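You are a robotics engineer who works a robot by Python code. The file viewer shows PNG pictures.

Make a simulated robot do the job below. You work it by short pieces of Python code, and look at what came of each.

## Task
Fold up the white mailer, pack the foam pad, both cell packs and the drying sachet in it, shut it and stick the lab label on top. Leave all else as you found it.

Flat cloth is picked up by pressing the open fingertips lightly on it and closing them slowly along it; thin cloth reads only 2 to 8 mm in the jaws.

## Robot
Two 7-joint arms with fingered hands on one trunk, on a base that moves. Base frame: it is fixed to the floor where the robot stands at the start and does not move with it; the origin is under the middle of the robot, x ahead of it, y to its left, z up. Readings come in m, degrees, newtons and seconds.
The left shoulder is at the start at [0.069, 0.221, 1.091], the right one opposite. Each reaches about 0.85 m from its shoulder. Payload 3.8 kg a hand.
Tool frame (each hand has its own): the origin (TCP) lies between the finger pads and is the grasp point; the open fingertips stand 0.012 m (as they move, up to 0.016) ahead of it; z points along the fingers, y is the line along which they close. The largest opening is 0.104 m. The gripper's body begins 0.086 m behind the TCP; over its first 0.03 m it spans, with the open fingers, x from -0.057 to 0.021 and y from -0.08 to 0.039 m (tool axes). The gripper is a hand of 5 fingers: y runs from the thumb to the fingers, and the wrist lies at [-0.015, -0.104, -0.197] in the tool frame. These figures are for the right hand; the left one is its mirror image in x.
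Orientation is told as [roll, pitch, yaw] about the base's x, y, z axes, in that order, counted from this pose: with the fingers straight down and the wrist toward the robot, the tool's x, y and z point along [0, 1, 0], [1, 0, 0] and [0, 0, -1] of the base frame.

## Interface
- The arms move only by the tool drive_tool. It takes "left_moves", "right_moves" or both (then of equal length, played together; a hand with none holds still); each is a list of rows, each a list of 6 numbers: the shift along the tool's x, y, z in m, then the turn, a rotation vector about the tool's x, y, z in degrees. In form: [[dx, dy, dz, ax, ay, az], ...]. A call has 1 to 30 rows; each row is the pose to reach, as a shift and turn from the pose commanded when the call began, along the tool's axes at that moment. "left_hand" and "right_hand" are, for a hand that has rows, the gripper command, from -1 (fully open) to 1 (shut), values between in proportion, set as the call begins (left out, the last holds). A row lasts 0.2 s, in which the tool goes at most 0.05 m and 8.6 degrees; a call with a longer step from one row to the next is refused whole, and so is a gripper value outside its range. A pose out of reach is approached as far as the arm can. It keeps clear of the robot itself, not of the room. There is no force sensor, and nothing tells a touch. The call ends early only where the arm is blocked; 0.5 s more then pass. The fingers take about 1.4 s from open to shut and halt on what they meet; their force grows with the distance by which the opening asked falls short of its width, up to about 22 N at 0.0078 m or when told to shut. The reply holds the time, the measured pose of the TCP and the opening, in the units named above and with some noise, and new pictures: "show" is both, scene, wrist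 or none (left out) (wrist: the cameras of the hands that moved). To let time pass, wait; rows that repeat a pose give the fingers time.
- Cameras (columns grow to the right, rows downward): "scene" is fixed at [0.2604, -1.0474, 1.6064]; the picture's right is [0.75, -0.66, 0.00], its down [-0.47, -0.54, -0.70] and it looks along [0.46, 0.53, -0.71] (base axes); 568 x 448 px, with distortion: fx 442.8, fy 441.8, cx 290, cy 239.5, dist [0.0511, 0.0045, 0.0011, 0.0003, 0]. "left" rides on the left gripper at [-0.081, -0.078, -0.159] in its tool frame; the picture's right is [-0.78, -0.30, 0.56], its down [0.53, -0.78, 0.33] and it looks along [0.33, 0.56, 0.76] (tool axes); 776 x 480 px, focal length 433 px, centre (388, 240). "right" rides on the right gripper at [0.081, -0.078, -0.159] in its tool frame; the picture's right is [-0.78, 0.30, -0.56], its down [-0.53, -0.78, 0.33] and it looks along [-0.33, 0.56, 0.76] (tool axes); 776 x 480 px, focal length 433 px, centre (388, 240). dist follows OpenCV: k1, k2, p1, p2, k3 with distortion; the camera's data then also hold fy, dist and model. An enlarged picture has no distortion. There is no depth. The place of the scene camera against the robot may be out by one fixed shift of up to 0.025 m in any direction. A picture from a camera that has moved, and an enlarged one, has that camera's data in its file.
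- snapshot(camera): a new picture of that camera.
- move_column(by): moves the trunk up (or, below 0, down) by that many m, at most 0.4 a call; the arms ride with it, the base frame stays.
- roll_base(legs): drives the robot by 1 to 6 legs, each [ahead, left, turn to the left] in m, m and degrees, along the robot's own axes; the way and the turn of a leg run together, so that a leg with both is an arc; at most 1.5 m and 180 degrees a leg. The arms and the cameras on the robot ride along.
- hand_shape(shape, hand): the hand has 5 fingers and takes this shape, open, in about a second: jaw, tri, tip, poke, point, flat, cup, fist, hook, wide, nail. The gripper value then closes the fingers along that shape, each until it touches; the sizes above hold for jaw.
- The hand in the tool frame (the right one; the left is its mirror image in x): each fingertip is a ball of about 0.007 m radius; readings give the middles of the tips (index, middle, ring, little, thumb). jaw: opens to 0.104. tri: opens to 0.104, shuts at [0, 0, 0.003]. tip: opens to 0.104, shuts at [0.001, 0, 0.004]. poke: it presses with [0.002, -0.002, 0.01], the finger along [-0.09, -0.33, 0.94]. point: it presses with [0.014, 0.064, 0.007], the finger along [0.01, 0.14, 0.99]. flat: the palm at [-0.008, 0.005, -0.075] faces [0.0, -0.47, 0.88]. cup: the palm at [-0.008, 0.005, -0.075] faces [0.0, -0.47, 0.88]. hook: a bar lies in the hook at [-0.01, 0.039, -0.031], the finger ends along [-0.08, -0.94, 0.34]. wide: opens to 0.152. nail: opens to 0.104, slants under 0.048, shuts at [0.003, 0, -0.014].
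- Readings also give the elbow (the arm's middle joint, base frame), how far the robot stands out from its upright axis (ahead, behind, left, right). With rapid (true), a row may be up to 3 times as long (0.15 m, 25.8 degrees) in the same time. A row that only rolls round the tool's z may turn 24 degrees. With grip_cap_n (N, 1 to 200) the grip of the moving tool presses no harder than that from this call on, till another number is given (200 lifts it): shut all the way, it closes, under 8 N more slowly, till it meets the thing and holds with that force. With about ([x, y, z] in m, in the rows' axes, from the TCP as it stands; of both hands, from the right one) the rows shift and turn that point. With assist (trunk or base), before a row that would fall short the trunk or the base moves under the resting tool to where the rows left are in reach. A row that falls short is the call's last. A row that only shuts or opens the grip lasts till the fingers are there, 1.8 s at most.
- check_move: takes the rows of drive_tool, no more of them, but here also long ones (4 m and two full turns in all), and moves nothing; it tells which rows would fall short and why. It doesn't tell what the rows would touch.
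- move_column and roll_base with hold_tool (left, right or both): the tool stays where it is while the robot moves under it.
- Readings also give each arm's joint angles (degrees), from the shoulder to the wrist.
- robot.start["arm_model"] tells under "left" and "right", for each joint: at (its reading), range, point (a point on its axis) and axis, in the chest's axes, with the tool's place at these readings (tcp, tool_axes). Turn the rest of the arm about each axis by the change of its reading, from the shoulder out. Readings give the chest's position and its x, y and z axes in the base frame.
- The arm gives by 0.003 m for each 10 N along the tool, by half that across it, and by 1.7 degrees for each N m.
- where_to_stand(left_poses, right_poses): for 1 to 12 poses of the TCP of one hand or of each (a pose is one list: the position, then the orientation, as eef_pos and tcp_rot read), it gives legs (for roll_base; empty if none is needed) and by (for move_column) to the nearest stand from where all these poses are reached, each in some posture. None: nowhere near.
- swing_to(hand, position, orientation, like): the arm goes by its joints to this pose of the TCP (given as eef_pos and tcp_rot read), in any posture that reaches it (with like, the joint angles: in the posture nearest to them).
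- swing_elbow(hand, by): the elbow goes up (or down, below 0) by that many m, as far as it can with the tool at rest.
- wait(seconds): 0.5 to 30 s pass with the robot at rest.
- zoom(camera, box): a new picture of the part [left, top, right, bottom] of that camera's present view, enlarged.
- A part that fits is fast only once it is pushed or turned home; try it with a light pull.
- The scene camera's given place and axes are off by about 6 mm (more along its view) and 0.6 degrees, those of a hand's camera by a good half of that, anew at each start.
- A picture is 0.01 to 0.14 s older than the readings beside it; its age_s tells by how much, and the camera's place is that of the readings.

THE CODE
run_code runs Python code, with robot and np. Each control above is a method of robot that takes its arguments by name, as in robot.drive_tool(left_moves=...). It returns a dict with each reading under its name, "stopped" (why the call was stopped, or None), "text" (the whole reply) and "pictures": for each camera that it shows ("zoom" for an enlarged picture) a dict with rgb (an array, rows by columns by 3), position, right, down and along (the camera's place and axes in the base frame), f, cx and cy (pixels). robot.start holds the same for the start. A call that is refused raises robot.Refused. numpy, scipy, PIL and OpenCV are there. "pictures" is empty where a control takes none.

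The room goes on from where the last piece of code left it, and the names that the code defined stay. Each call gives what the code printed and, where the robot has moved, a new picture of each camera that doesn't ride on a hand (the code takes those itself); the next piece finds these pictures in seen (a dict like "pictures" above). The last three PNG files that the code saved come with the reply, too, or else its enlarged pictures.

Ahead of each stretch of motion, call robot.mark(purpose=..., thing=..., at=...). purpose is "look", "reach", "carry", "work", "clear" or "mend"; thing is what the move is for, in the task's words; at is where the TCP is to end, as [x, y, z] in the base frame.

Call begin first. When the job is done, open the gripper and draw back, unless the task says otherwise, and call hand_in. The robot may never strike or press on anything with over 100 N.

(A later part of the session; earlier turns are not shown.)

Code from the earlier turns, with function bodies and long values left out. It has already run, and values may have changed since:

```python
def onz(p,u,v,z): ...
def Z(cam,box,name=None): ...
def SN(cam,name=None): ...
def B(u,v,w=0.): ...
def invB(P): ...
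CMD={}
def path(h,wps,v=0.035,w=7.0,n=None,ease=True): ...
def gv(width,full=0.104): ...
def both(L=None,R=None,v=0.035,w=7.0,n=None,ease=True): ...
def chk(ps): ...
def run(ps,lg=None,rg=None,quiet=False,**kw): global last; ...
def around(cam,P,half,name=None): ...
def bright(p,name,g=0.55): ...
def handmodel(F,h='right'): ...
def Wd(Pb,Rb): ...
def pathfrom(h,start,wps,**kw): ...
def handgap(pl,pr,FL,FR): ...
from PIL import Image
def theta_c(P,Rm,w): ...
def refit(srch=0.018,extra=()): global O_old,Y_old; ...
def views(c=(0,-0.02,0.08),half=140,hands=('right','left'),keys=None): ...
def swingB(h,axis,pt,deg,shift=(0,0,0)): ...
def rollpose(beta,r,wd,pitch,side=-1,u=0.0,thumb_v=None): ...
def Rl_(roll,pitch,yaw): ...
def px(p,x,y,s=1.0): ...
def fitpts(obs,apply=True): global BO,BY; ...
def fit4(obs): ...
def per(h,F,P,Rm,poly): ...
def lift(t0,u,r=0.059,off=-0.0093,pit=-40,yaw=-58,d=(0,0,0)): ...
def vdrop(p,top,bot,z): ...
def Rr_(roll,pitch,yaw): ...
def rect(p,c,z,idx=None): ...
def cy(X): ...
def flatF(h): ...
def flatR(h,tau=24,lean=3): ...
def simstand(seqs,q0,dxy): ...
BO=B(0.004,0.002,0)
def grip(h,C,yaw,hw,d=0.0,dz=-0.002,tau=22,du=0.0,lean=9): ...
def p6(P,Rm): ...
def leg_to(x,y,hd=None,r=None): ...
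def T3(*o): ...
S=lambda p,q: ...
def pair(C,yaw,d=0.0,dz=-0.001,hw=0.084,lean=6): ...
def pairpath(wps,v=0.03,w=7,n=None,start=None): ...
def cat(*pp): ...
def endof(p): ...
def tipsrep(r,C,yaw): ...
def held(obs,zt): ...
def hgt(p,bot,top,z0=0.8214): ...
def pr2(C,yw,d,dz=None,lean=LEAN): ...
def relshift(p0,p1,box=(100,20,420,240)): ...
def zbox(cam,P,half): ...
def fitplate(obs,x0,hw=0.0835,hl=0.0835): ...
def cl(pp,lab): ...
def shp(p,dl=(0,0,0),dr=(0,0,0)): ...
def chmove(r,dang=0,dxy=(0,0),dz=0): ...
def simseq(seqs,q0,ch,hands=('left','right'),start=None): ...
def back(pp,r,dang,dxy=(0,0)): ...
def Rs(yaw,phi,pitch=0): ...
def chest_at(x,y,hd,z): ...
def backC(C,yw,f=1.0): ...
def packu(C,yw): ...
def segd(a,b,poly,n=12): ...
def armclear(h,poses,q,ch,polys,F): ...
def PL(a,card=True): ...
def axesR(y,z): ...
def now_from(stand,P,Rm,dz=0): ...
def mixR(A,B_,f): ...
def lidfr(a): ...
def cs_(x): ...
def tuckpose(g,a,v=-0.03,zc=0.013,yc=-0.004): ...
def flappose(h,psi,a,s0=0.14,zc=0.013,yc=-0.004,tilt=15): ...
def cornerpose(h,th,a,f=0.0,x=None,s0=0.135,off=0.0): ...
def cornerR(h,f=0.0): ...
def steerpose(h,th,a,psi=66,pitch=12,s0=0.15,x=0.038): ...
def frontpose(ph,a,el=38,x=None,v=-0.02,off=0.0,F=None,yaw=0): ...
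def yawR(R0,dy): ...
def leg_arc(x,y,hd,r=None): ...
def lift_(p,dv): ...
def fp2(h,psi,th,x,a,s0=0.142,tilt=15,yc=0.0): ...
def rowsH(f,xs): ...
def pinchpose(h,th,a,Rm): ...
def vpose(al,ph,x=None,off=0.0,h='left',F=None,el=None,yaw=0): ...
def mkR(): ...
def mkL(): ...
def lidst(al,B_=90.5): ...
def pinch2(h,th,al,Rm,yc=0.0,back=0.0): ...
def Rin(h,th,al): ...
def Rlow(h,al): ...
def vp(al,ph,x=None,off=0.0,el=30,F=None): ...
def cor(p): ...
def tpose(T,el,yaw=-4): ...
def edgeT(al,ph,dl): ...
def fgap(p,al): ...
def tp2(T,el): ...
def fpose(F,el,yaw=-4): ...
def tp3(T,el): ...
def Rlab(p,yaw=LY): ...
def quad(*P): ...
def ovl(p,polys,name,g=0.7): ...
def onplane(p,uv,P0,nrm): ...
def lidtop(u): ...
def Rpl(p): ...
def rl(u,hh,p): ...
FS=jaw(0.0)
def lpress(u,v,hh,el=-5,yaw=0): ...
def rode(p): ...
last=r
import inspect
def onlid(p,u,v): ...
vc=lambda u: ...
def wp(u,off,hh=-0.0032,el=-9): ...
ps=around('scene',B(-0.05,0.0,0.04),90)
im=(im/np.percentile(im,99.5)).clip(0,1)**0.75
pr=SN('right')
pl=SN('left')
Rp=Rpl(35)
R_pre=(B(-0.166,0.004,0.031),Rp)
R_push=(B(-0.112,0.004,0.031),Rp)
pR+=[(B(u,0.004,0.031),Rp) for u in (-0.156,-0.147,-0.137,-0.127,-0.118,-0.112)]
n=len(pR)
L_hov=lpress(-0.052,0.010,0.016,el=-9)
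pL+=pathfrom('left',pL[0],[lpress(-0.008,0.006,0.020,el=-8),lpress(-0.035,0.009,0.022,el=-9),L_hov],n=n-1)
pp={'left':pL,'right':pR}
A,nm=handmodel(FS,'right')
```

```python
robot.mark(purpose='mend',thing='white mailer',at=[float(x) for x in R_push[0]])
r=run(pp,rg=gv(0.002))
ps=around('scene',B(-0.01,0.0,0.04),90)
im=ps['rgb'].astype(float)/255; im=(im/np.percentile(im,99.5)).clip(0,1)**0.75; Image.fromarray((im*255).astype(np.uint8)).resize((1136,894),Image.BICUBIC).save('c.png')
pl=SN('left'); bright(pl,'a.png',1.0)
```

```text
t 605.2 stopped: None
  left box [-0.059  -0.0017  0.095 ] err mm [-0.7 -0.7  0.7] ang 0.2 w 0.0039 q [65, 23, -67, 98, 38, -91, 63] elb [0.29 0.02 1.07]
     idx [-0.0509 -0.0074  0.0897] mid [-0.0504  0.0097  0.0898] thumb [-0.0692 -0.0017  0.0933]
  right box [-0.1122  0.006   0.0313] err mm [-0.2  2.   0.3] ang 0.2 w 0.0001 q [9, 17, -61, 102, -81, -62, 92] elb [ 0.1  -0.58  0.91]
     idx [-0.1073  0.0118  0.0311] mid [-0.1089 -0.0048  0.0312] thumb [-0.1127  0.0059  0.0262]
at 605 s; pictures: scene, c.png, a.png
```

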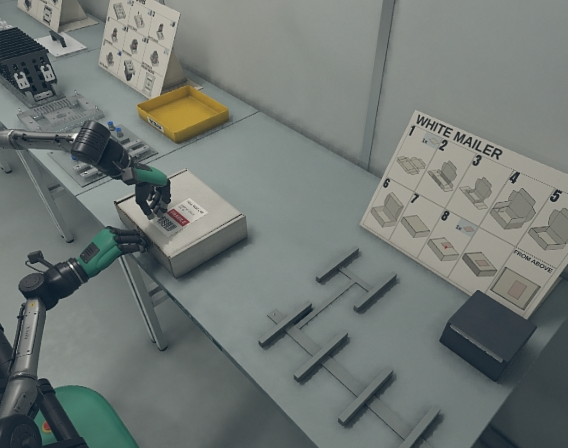

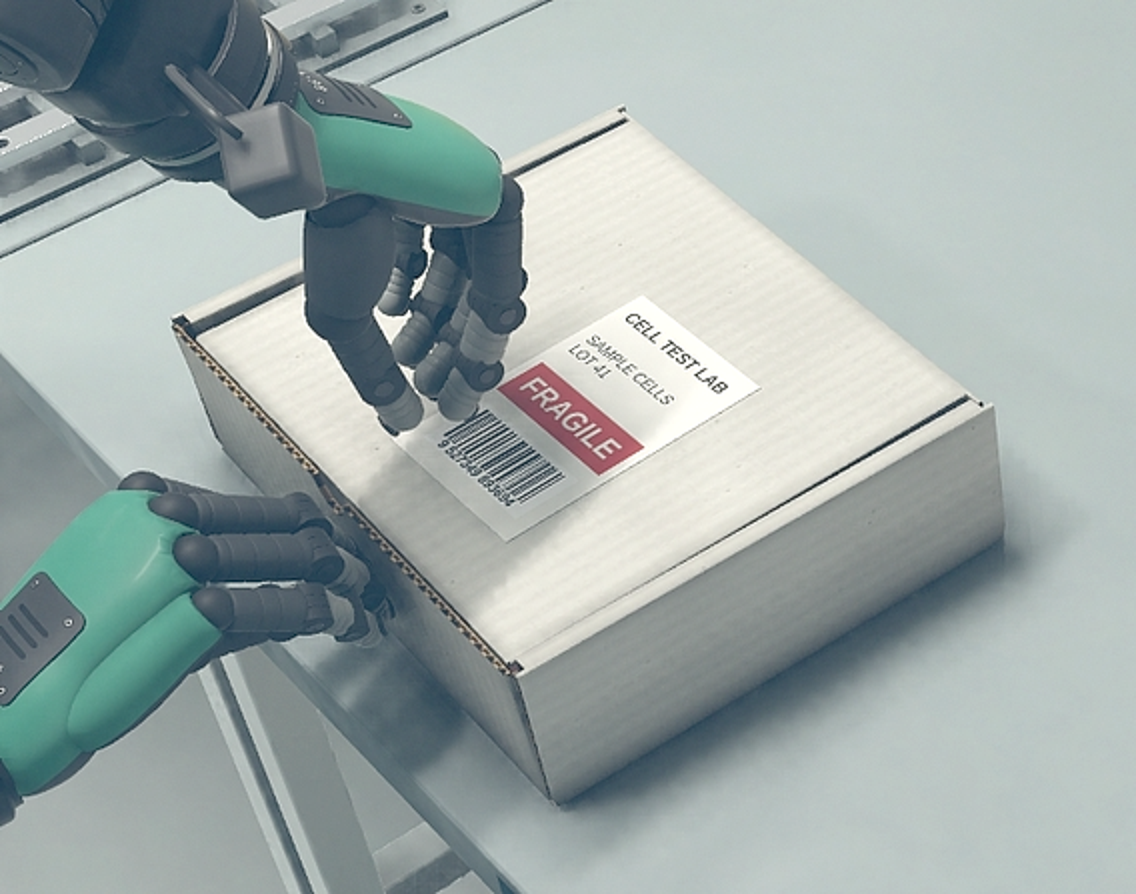

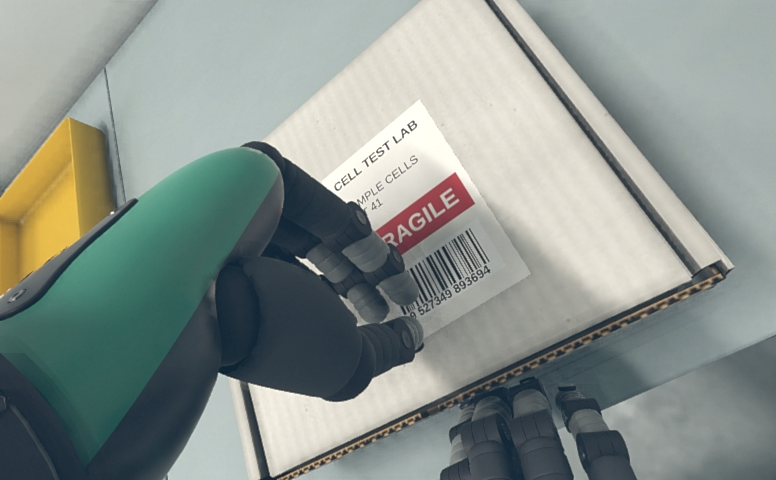

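```python
cFR=onlid(ps,*px(ps,760,391,2)); cFL=onlid(ps,*px(ps,644,295,2)); cNR=onlid(ps,*px(ps,505,541,2))
print(cFR,cFL,cNR, onlid(pl,419,99), onlid(pl,530,274))
for nm,(x,y),z in [('farR',(993,405),0.067),('nearR',(518,677),0.067),('nearL',(172,320),0.067),('farL',(622,107),0.067)]:
    print(nm,np.round(invB(onz(ps,*px(ps,x,y,2),BO[2]+z)),4))
d=(cFR-cNR)[:2]; d/=np.linalg.norm(d); nrm=np.array([-d[1],d[0]]); cen=(cFL+cNR)[:2]/2
print('centre',cen,'yaw',np.degrees(np.arctan2(d[1],d[0])))
def wq(s,off,hh,el=-9):
    q=cen+d*s+nrm*off; return lpress(q[0]-0.001,q[1],hh,el=el)
sL=[wq(-0.047,0.027,0.007),wq(-0.049,0.027,0.001),wq(-0.049,0.027,-0.0025),wq(-0.049,0.027,-0.004)]+[wq(s,0.027,-0.004) for s in np.linspace(-0.042,0.049,10)]
print(handgap(sL,[CMD['right']]*len(sL),FS,FS)); c=chk({'left':sL})
```

```text
[ 0.0469 -0.0533  0.0677] [0.0472 0.0236 0.0677] [-0.0657 -0.0534  0.0653] [ 0.0489 -0.053   0.0677] [-0.0647 -0.055   0.0653]
farR [ 0.1063 -0.1192  0.067 ]
nearR [-0.0989 -0.1144  0.067 ]
nearL [-0.0941  0.1376  0.067 ]
farL [0.1111 0.1333 0.067 ]
centre [-0.0093 -0.0149] yaw 0.07466537058699052
((24, 'th_tip', 'mid'), 2)
every row is in reach
left fingertips at the last pose, as now bent (base frame): [[0.626, -0.278, 0.896], [0.626, -0.261, 0.896], [0.627, -0.244, 0.9], [0.63, -0.23, 0.911], [0.608, -0.273, 0.9]]
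at 605 s; pictures: scene
```

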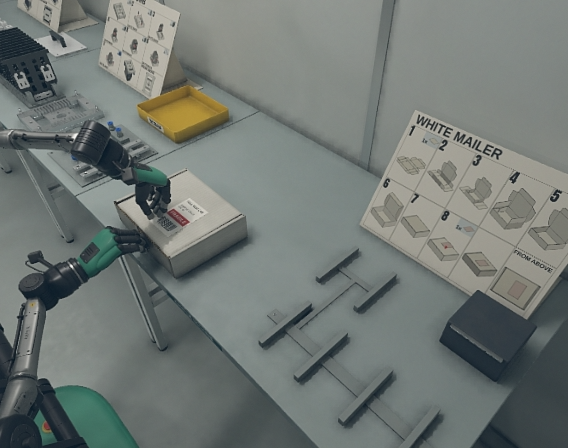

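```python
sL2=sL+[wq(0.051,0.027,0.004),wq(0.051,0.030,0.016),wq(0.048,0.036,0.028)]
R_off=(B(-0.158,-0.012,0.068),Rpl(34))
pR=[CMD['right']]*13+path('right',[(B(-0.135,0.002,0.040),Rp),R_off],n=4)
pp={'left':sL2,'right':pR}; c=chk(pp)
if 'every row is in reach' in c['text']:
    robot.mark(purpose='work',thing='lab label',at=[float(x) for x in sL2[-1][0]])
    r=run(pp)
    ps=around('scene',B(-0.01,0.0,0.04),90)
    im=ps['rgb'].astype(float)/255; im=(im/np.percentile(im,99.5)).clip(0,1)**0.75; Image.fromarray((im*255).astype(np.uint8)).resize((1136,894),Image.BICUBIC).save('c.png')
    pl=SN('left'); bright(pl,'a.png',1.0)
    pr=SN('right'); bright(pr,'b.png',0.7)
```

```text
every row is in reach
left fingertips at the last pose, as now bent (base frame): [[0.625, -0.269, 0.928], [0.625, -0.252, 0.928], [0.626, -0.235, 0.932], [0.629, -0.221, 0.943], [0.606, -0.264, 0.932]]
right fingertips at the last pose, as now bent (base frame): [[0.434, -0.285, 0.892], [0.432, -0.302, 0.891], [0.432, -0.318, 0.894], [0.424, -0.334, 0.904], [0.428, -0.292, 0.887]]
t 609.1 stopped: None
  left box [0.0311 0.0099 0.1088] err mm [-0.3 -0.3  0.6] ang 0.2 w 0.0041 q [71, 16, -65, 75, 41, -83, 51] elb [ 0.31 -0.01  1.1 ]
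     idx [0.0391 0.0041 0.1035] mid [0.0397 0.0212 0.1036] thumb [0.0209 0.0099 0.1071]
  right box [-0.1557 -0.0131  0.0673] err mm [ 2.3 -1.1 -0.7] ang 0.2 w 0.0001 q [3, 23, -62, 116, -82, -64, 86] elb [ 0.07 -0.61  0.92]
     idx [-0.1508 -0.0073  0.0672] mid [-0.1518 -0.0242  0.0676] thumb [-0.1564 -0.0144  0.0627]
at 609 s; pictures: scene, c.png, a.png, b.png
```

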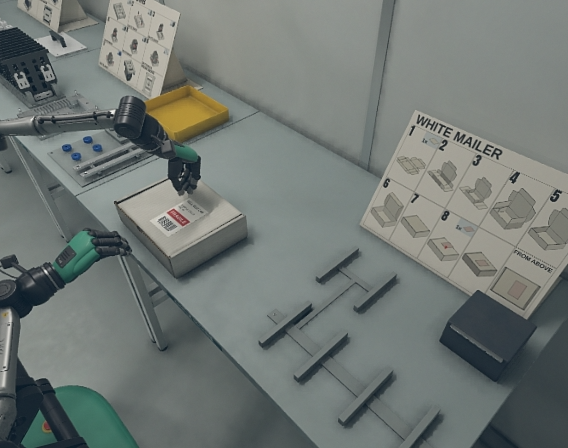

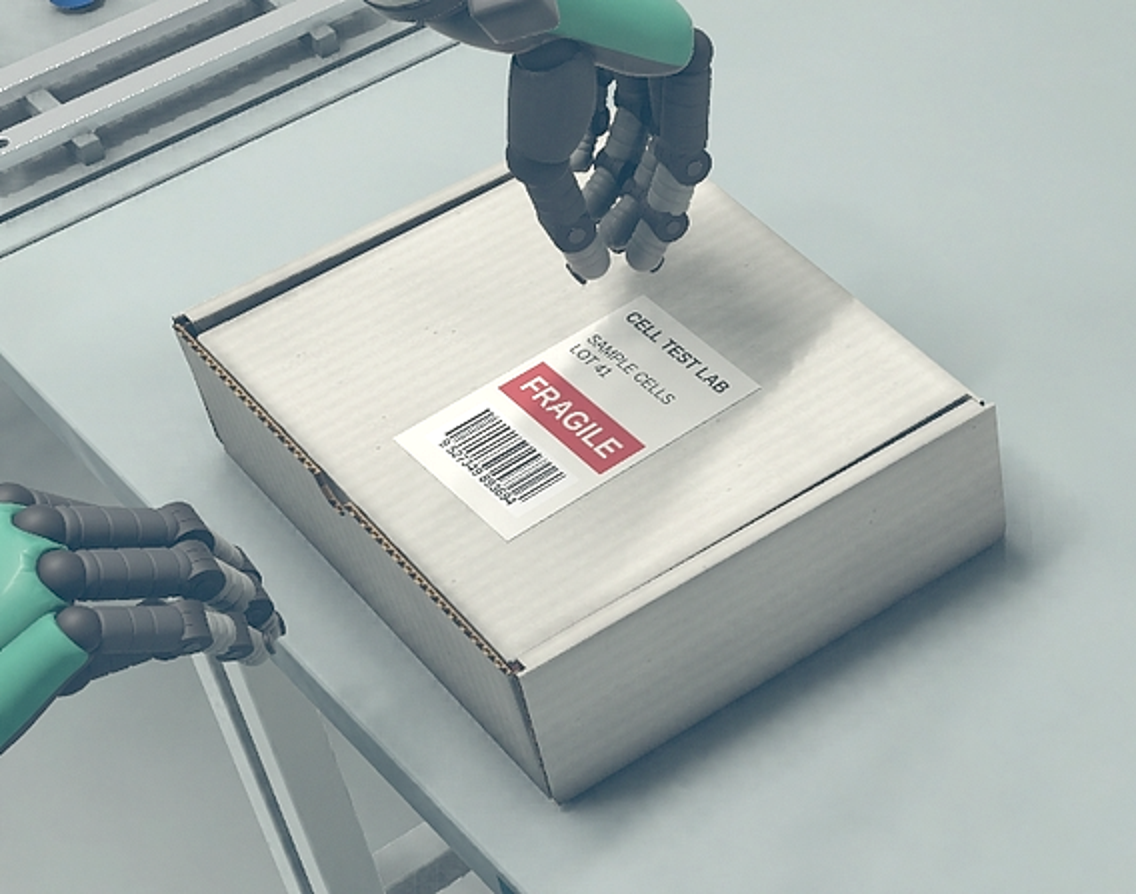

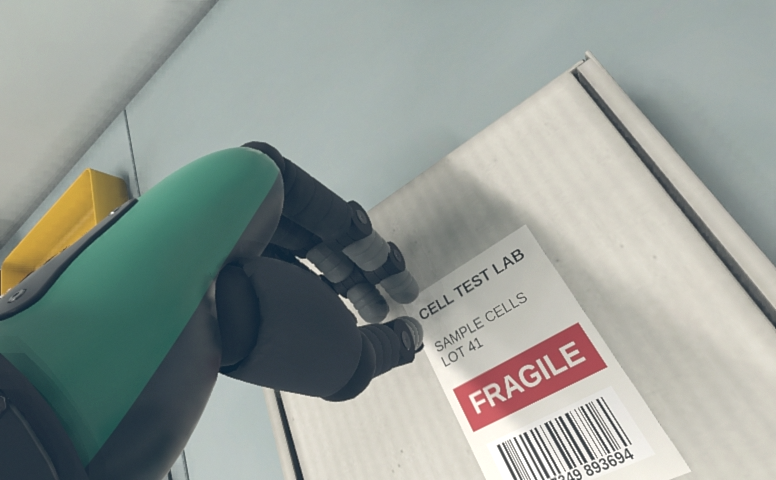

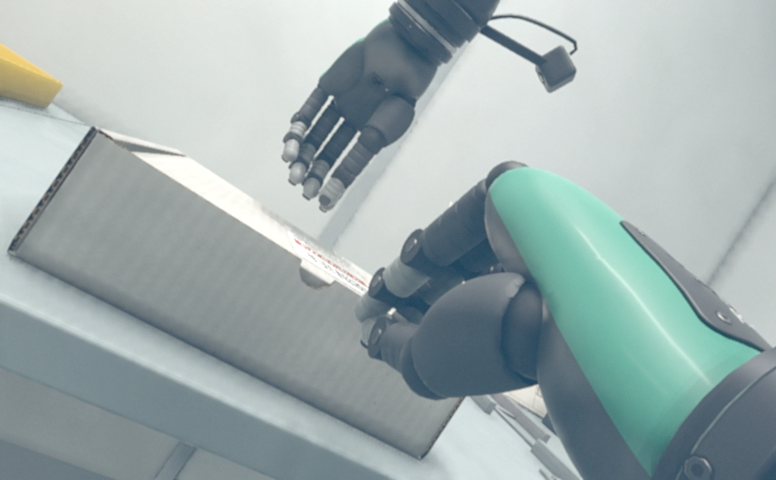

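```python
L_fin=(B(-0.075,0.150,0.215),CMD['left'][1]); R_fin=(B(-0.180,-0.170,0.150),Rpl(36))
pp=both([(B(0.010,0.045,0.165),CMD['left'][1]),L_fin],[(B(-0.172,-0.07,0.110),Rpl(35)),R_fin],v=0.035)
print(len(pp['left'])); c=chk(pp)
if 'every row is in reach' in c['text']:
    robot.mark(purpose='clear',thing='white mailer',at=[float(x) for x in L_fin[0]])
    r=run(pp,lg=-1,rg=-1,grip_cap_n=200)
    ps=around('scene',B(0.0,0.0,0.04),80)
    im=ps['rgb'].astype(float)/255; im=(im/np.percentile(im,99.5)).clip(0,1)**0.85; Image.fromarray((im*255).astype(np.uint8)).resize((1136,894),Image.BICUBIC).save('c.png')
    pl=SN('left'); bright(pl,'a.png',1.0)
    pr=SN('right'); bright(pr,'b.png',0.7)
```

```text
8
right hand would fall short: row 8 (row 8: joint 4 at its end (1 is at the shoulder); short by 0.016 m and 0.0 degrees; the last pose is in reach with the trunk moved by 0.05 m; with assist the robot looks for a place from which the rows are in reach)
left fingertips at the last pose, as now bent (base frame): [[0.515, -0.133, 1.035], [0.514, -0.116, 1.035], [0.515, -0.099, 1.039], [0.519, -0.084, 1.05], [0.496, -0.127, 1.039]]
right fingertips at the last pose, as now bent (base frame): [[0.416, -0.443, 0.974], [0.416, -0.46, 0.974], [0.414, -0.476, 0.976], [0.407, -0.493, 0.986], [0.411, -0.45, 0.969]]
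at 609 s; pictures: scene
```

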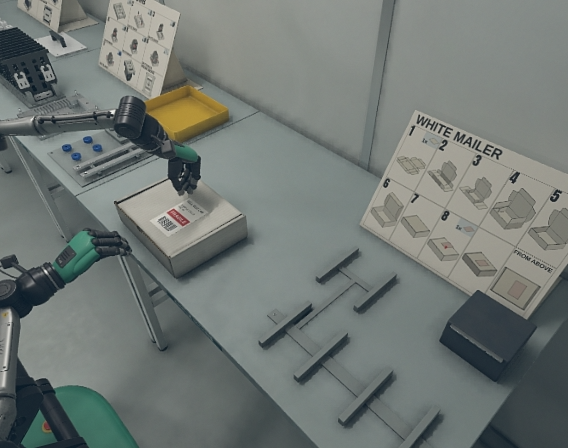

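```python
R_fin=(B(-0.165,-0.215,0.120),Rpl(36))
pp=both([(B(0.010,0.045,0.165),CMD['left'][1]),L_fin],[(B(-0.172,-0.07,0.100),Rpl(35)),R_fin],v=0.035)
print(len(pp['left'])); c=chk(pp)
if 'every row is in reach' in c['text']:
    robot.mark(purpose='clear',thing='white mailer',at=[float(x) for x in L_fin[0]])
    r=run(pp,lg=-1,rg=-1,grip_cap_n=200)
    ps=around('scene',B(0.0,0.0,0.04),80)
    im=ps['rgb'].astype(float)/255; im=(im/np.percentile(im,99.5)).clip(0,1)**0.85; Image.fromarray((im*255).astype(np.uint8)).resize((1136,894),Image.BICUBIC).save('c.png')
    pl=SN('left'); bright(pl,'a.png',1.0)
    pr=SN('right'); bright(pr,'b.png',0.7)
```

```text
8
every row is in reach
left fingertips at the last pose, as now bent (base frame): [[0.515, -0.133, 1.035], [0.514, -0.116, 1.035], [0.515, -0.099, 1.039], [0.519, -0.084, 1.05], [0.496, -0.127, 1.039]]
right fingertips at the last pose, as now bent (base frame): [[0.433, -0.488, 0.944], [0.432, -0.505, 0.944], [0.43, -0.521, 0.946], [0.423, -0.537, 0.956], [0.427, -0.495, 0.939]]
t 611.1 stopped: None
  left box [-0.0759  0.1492  0.2166] err mm [-0.9 -0.8  1.6] ang 0.2 w 0.0962 q [68, 47, -50, 114, 56, -98, 52] elb [0.24 0.12 1.12]
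     idx [-0.0204  0.1435  0.2055] mid [-0.0179  0.1613  0.2034] thumb [-0.1336  0.1508  0.2242]
  right box [-0.1609 -0.2146  0.12  ] err mm [4.1 0.4 0. ] ang 0.3 w 0.0962 q [-10, 70, -41, 140, -66, -64, 107] elb [ 0.06 -0.79  1.08]
     idx [-0.1242 -0.2096  0.1645] mid [-0.1234 -0.2258  0.1653] thumb [-0.1955 -0.2149  0.0714]
at 613 s; pictures: scene, c.png, a.png, b.png
```

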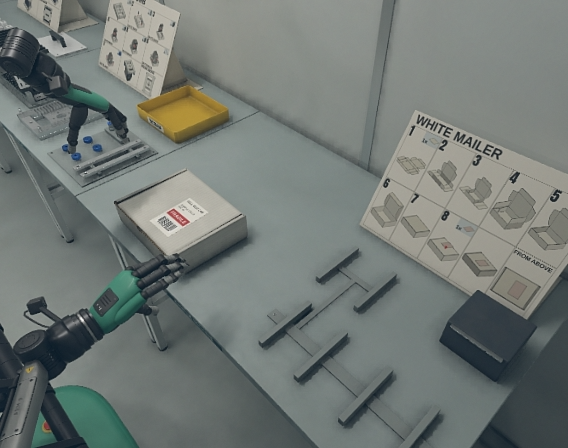

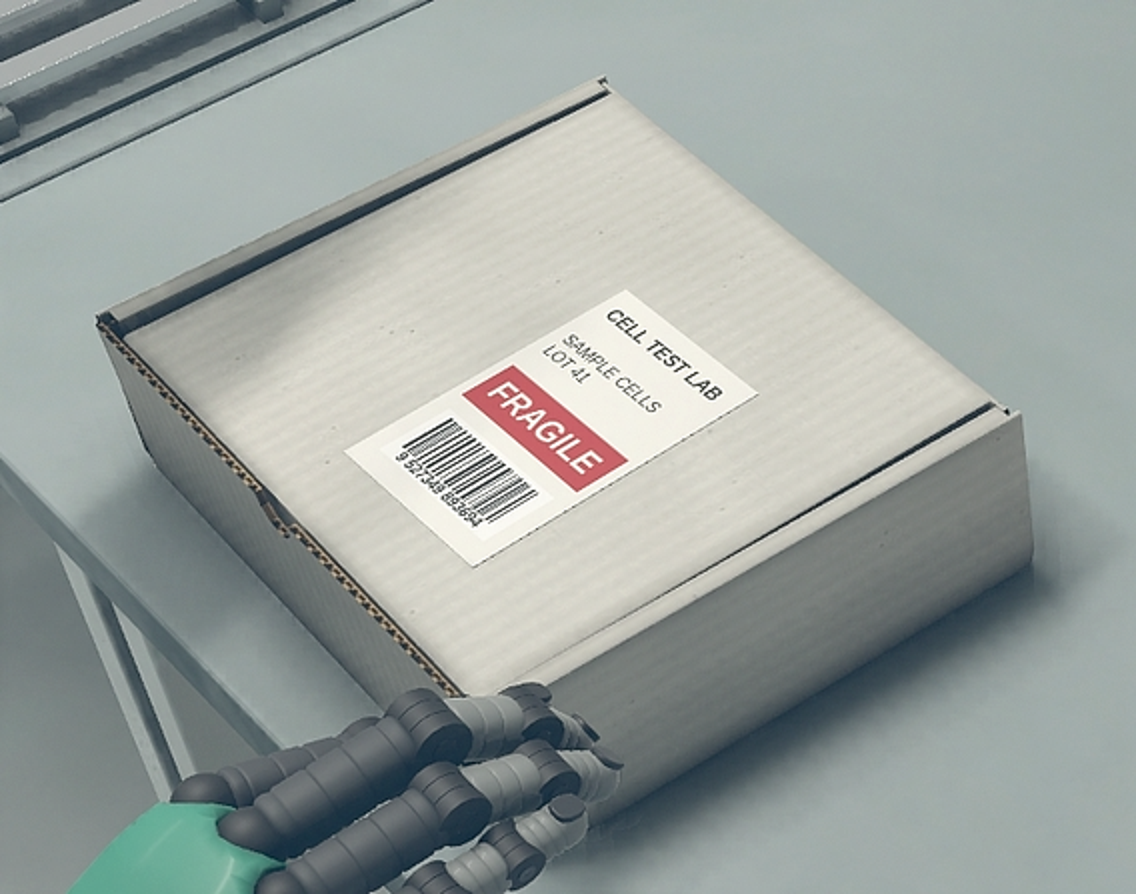

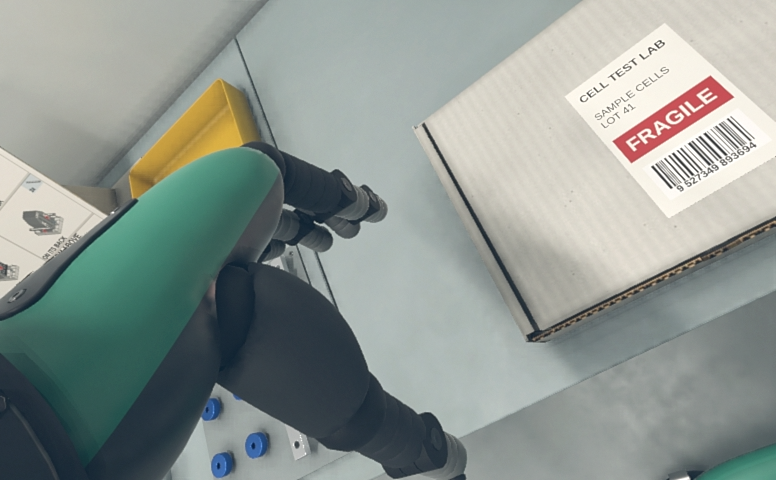

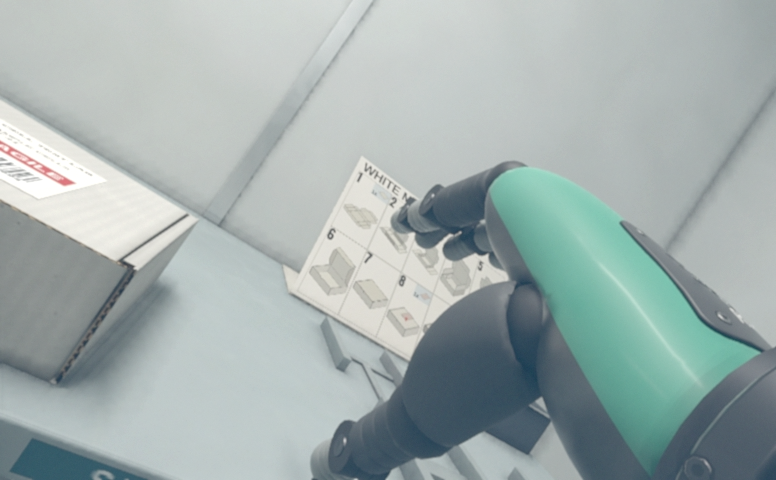

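```python
p0=robot.start['pictures']['scene']; p1=robot.snapshot(camera='scene')['pictures']['scene']
Image.fromarray(np.hstack([p0['rgb'],p1['rgb']])).resize((1704,672),Image.BICUBIC).save('a.png')
z=Z('right',[0,100,210,290]); bright(z,'b.png',1.0)
z=Z('left',[545,5,776,235]); bright(z,'c.png',1.3)
```

```text
at 617 s; pictures: a.png, b.png, c.png
```

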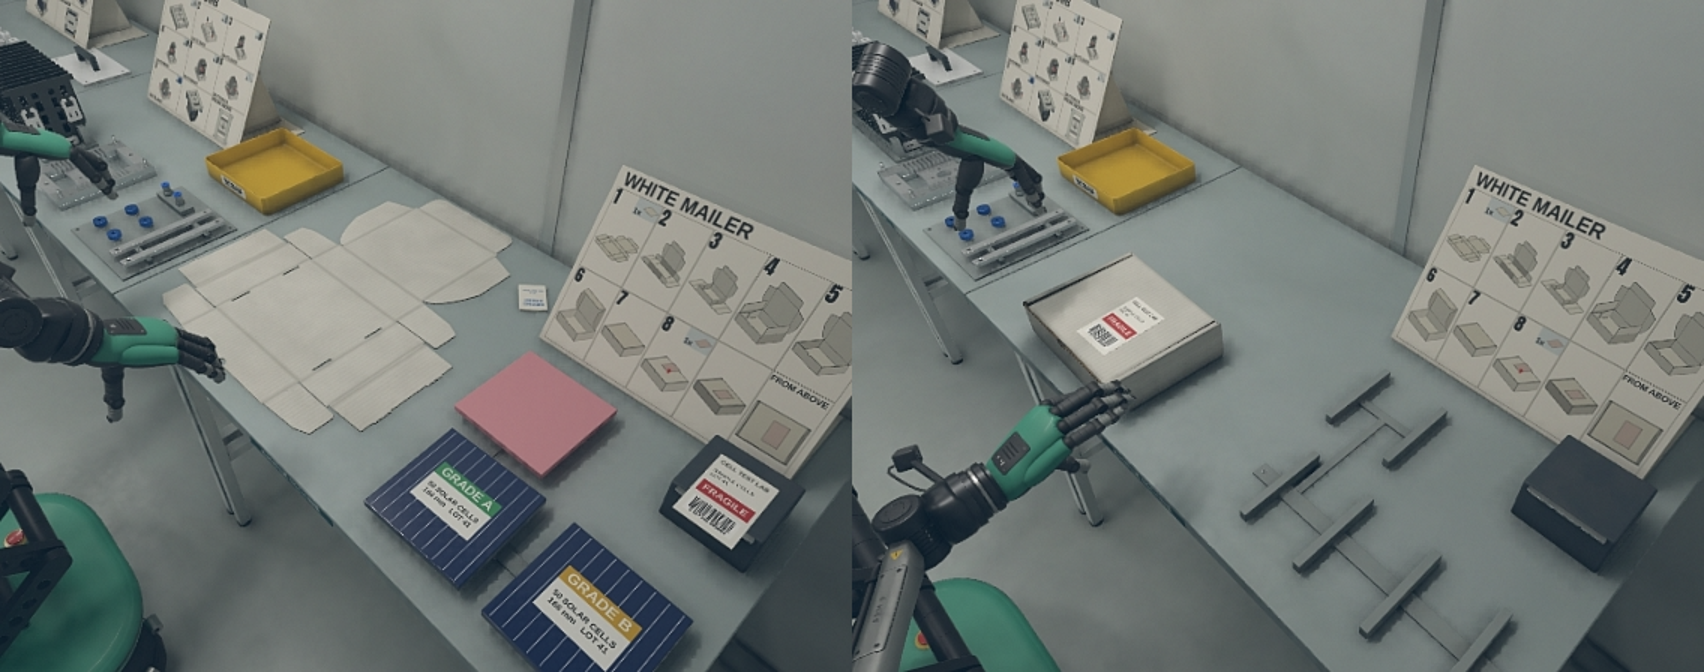

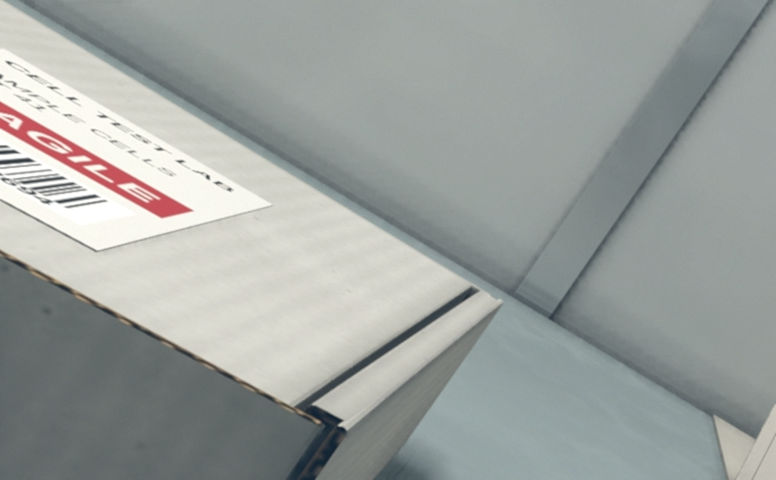

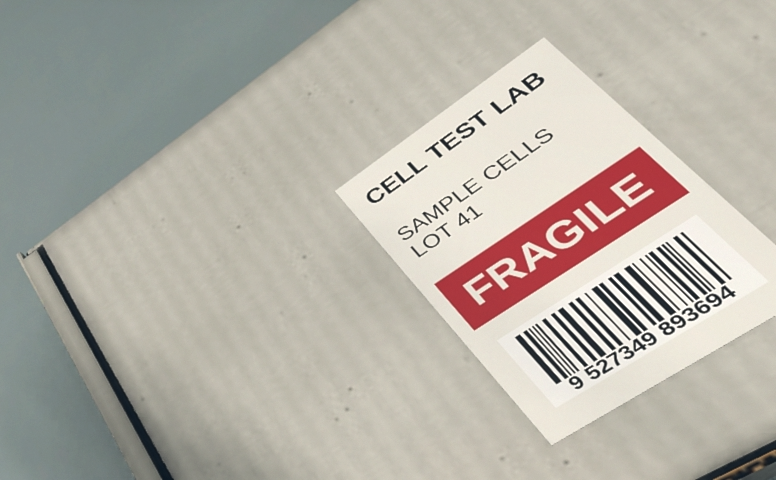

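Request:
hand_in()

```text
Handed in.
```

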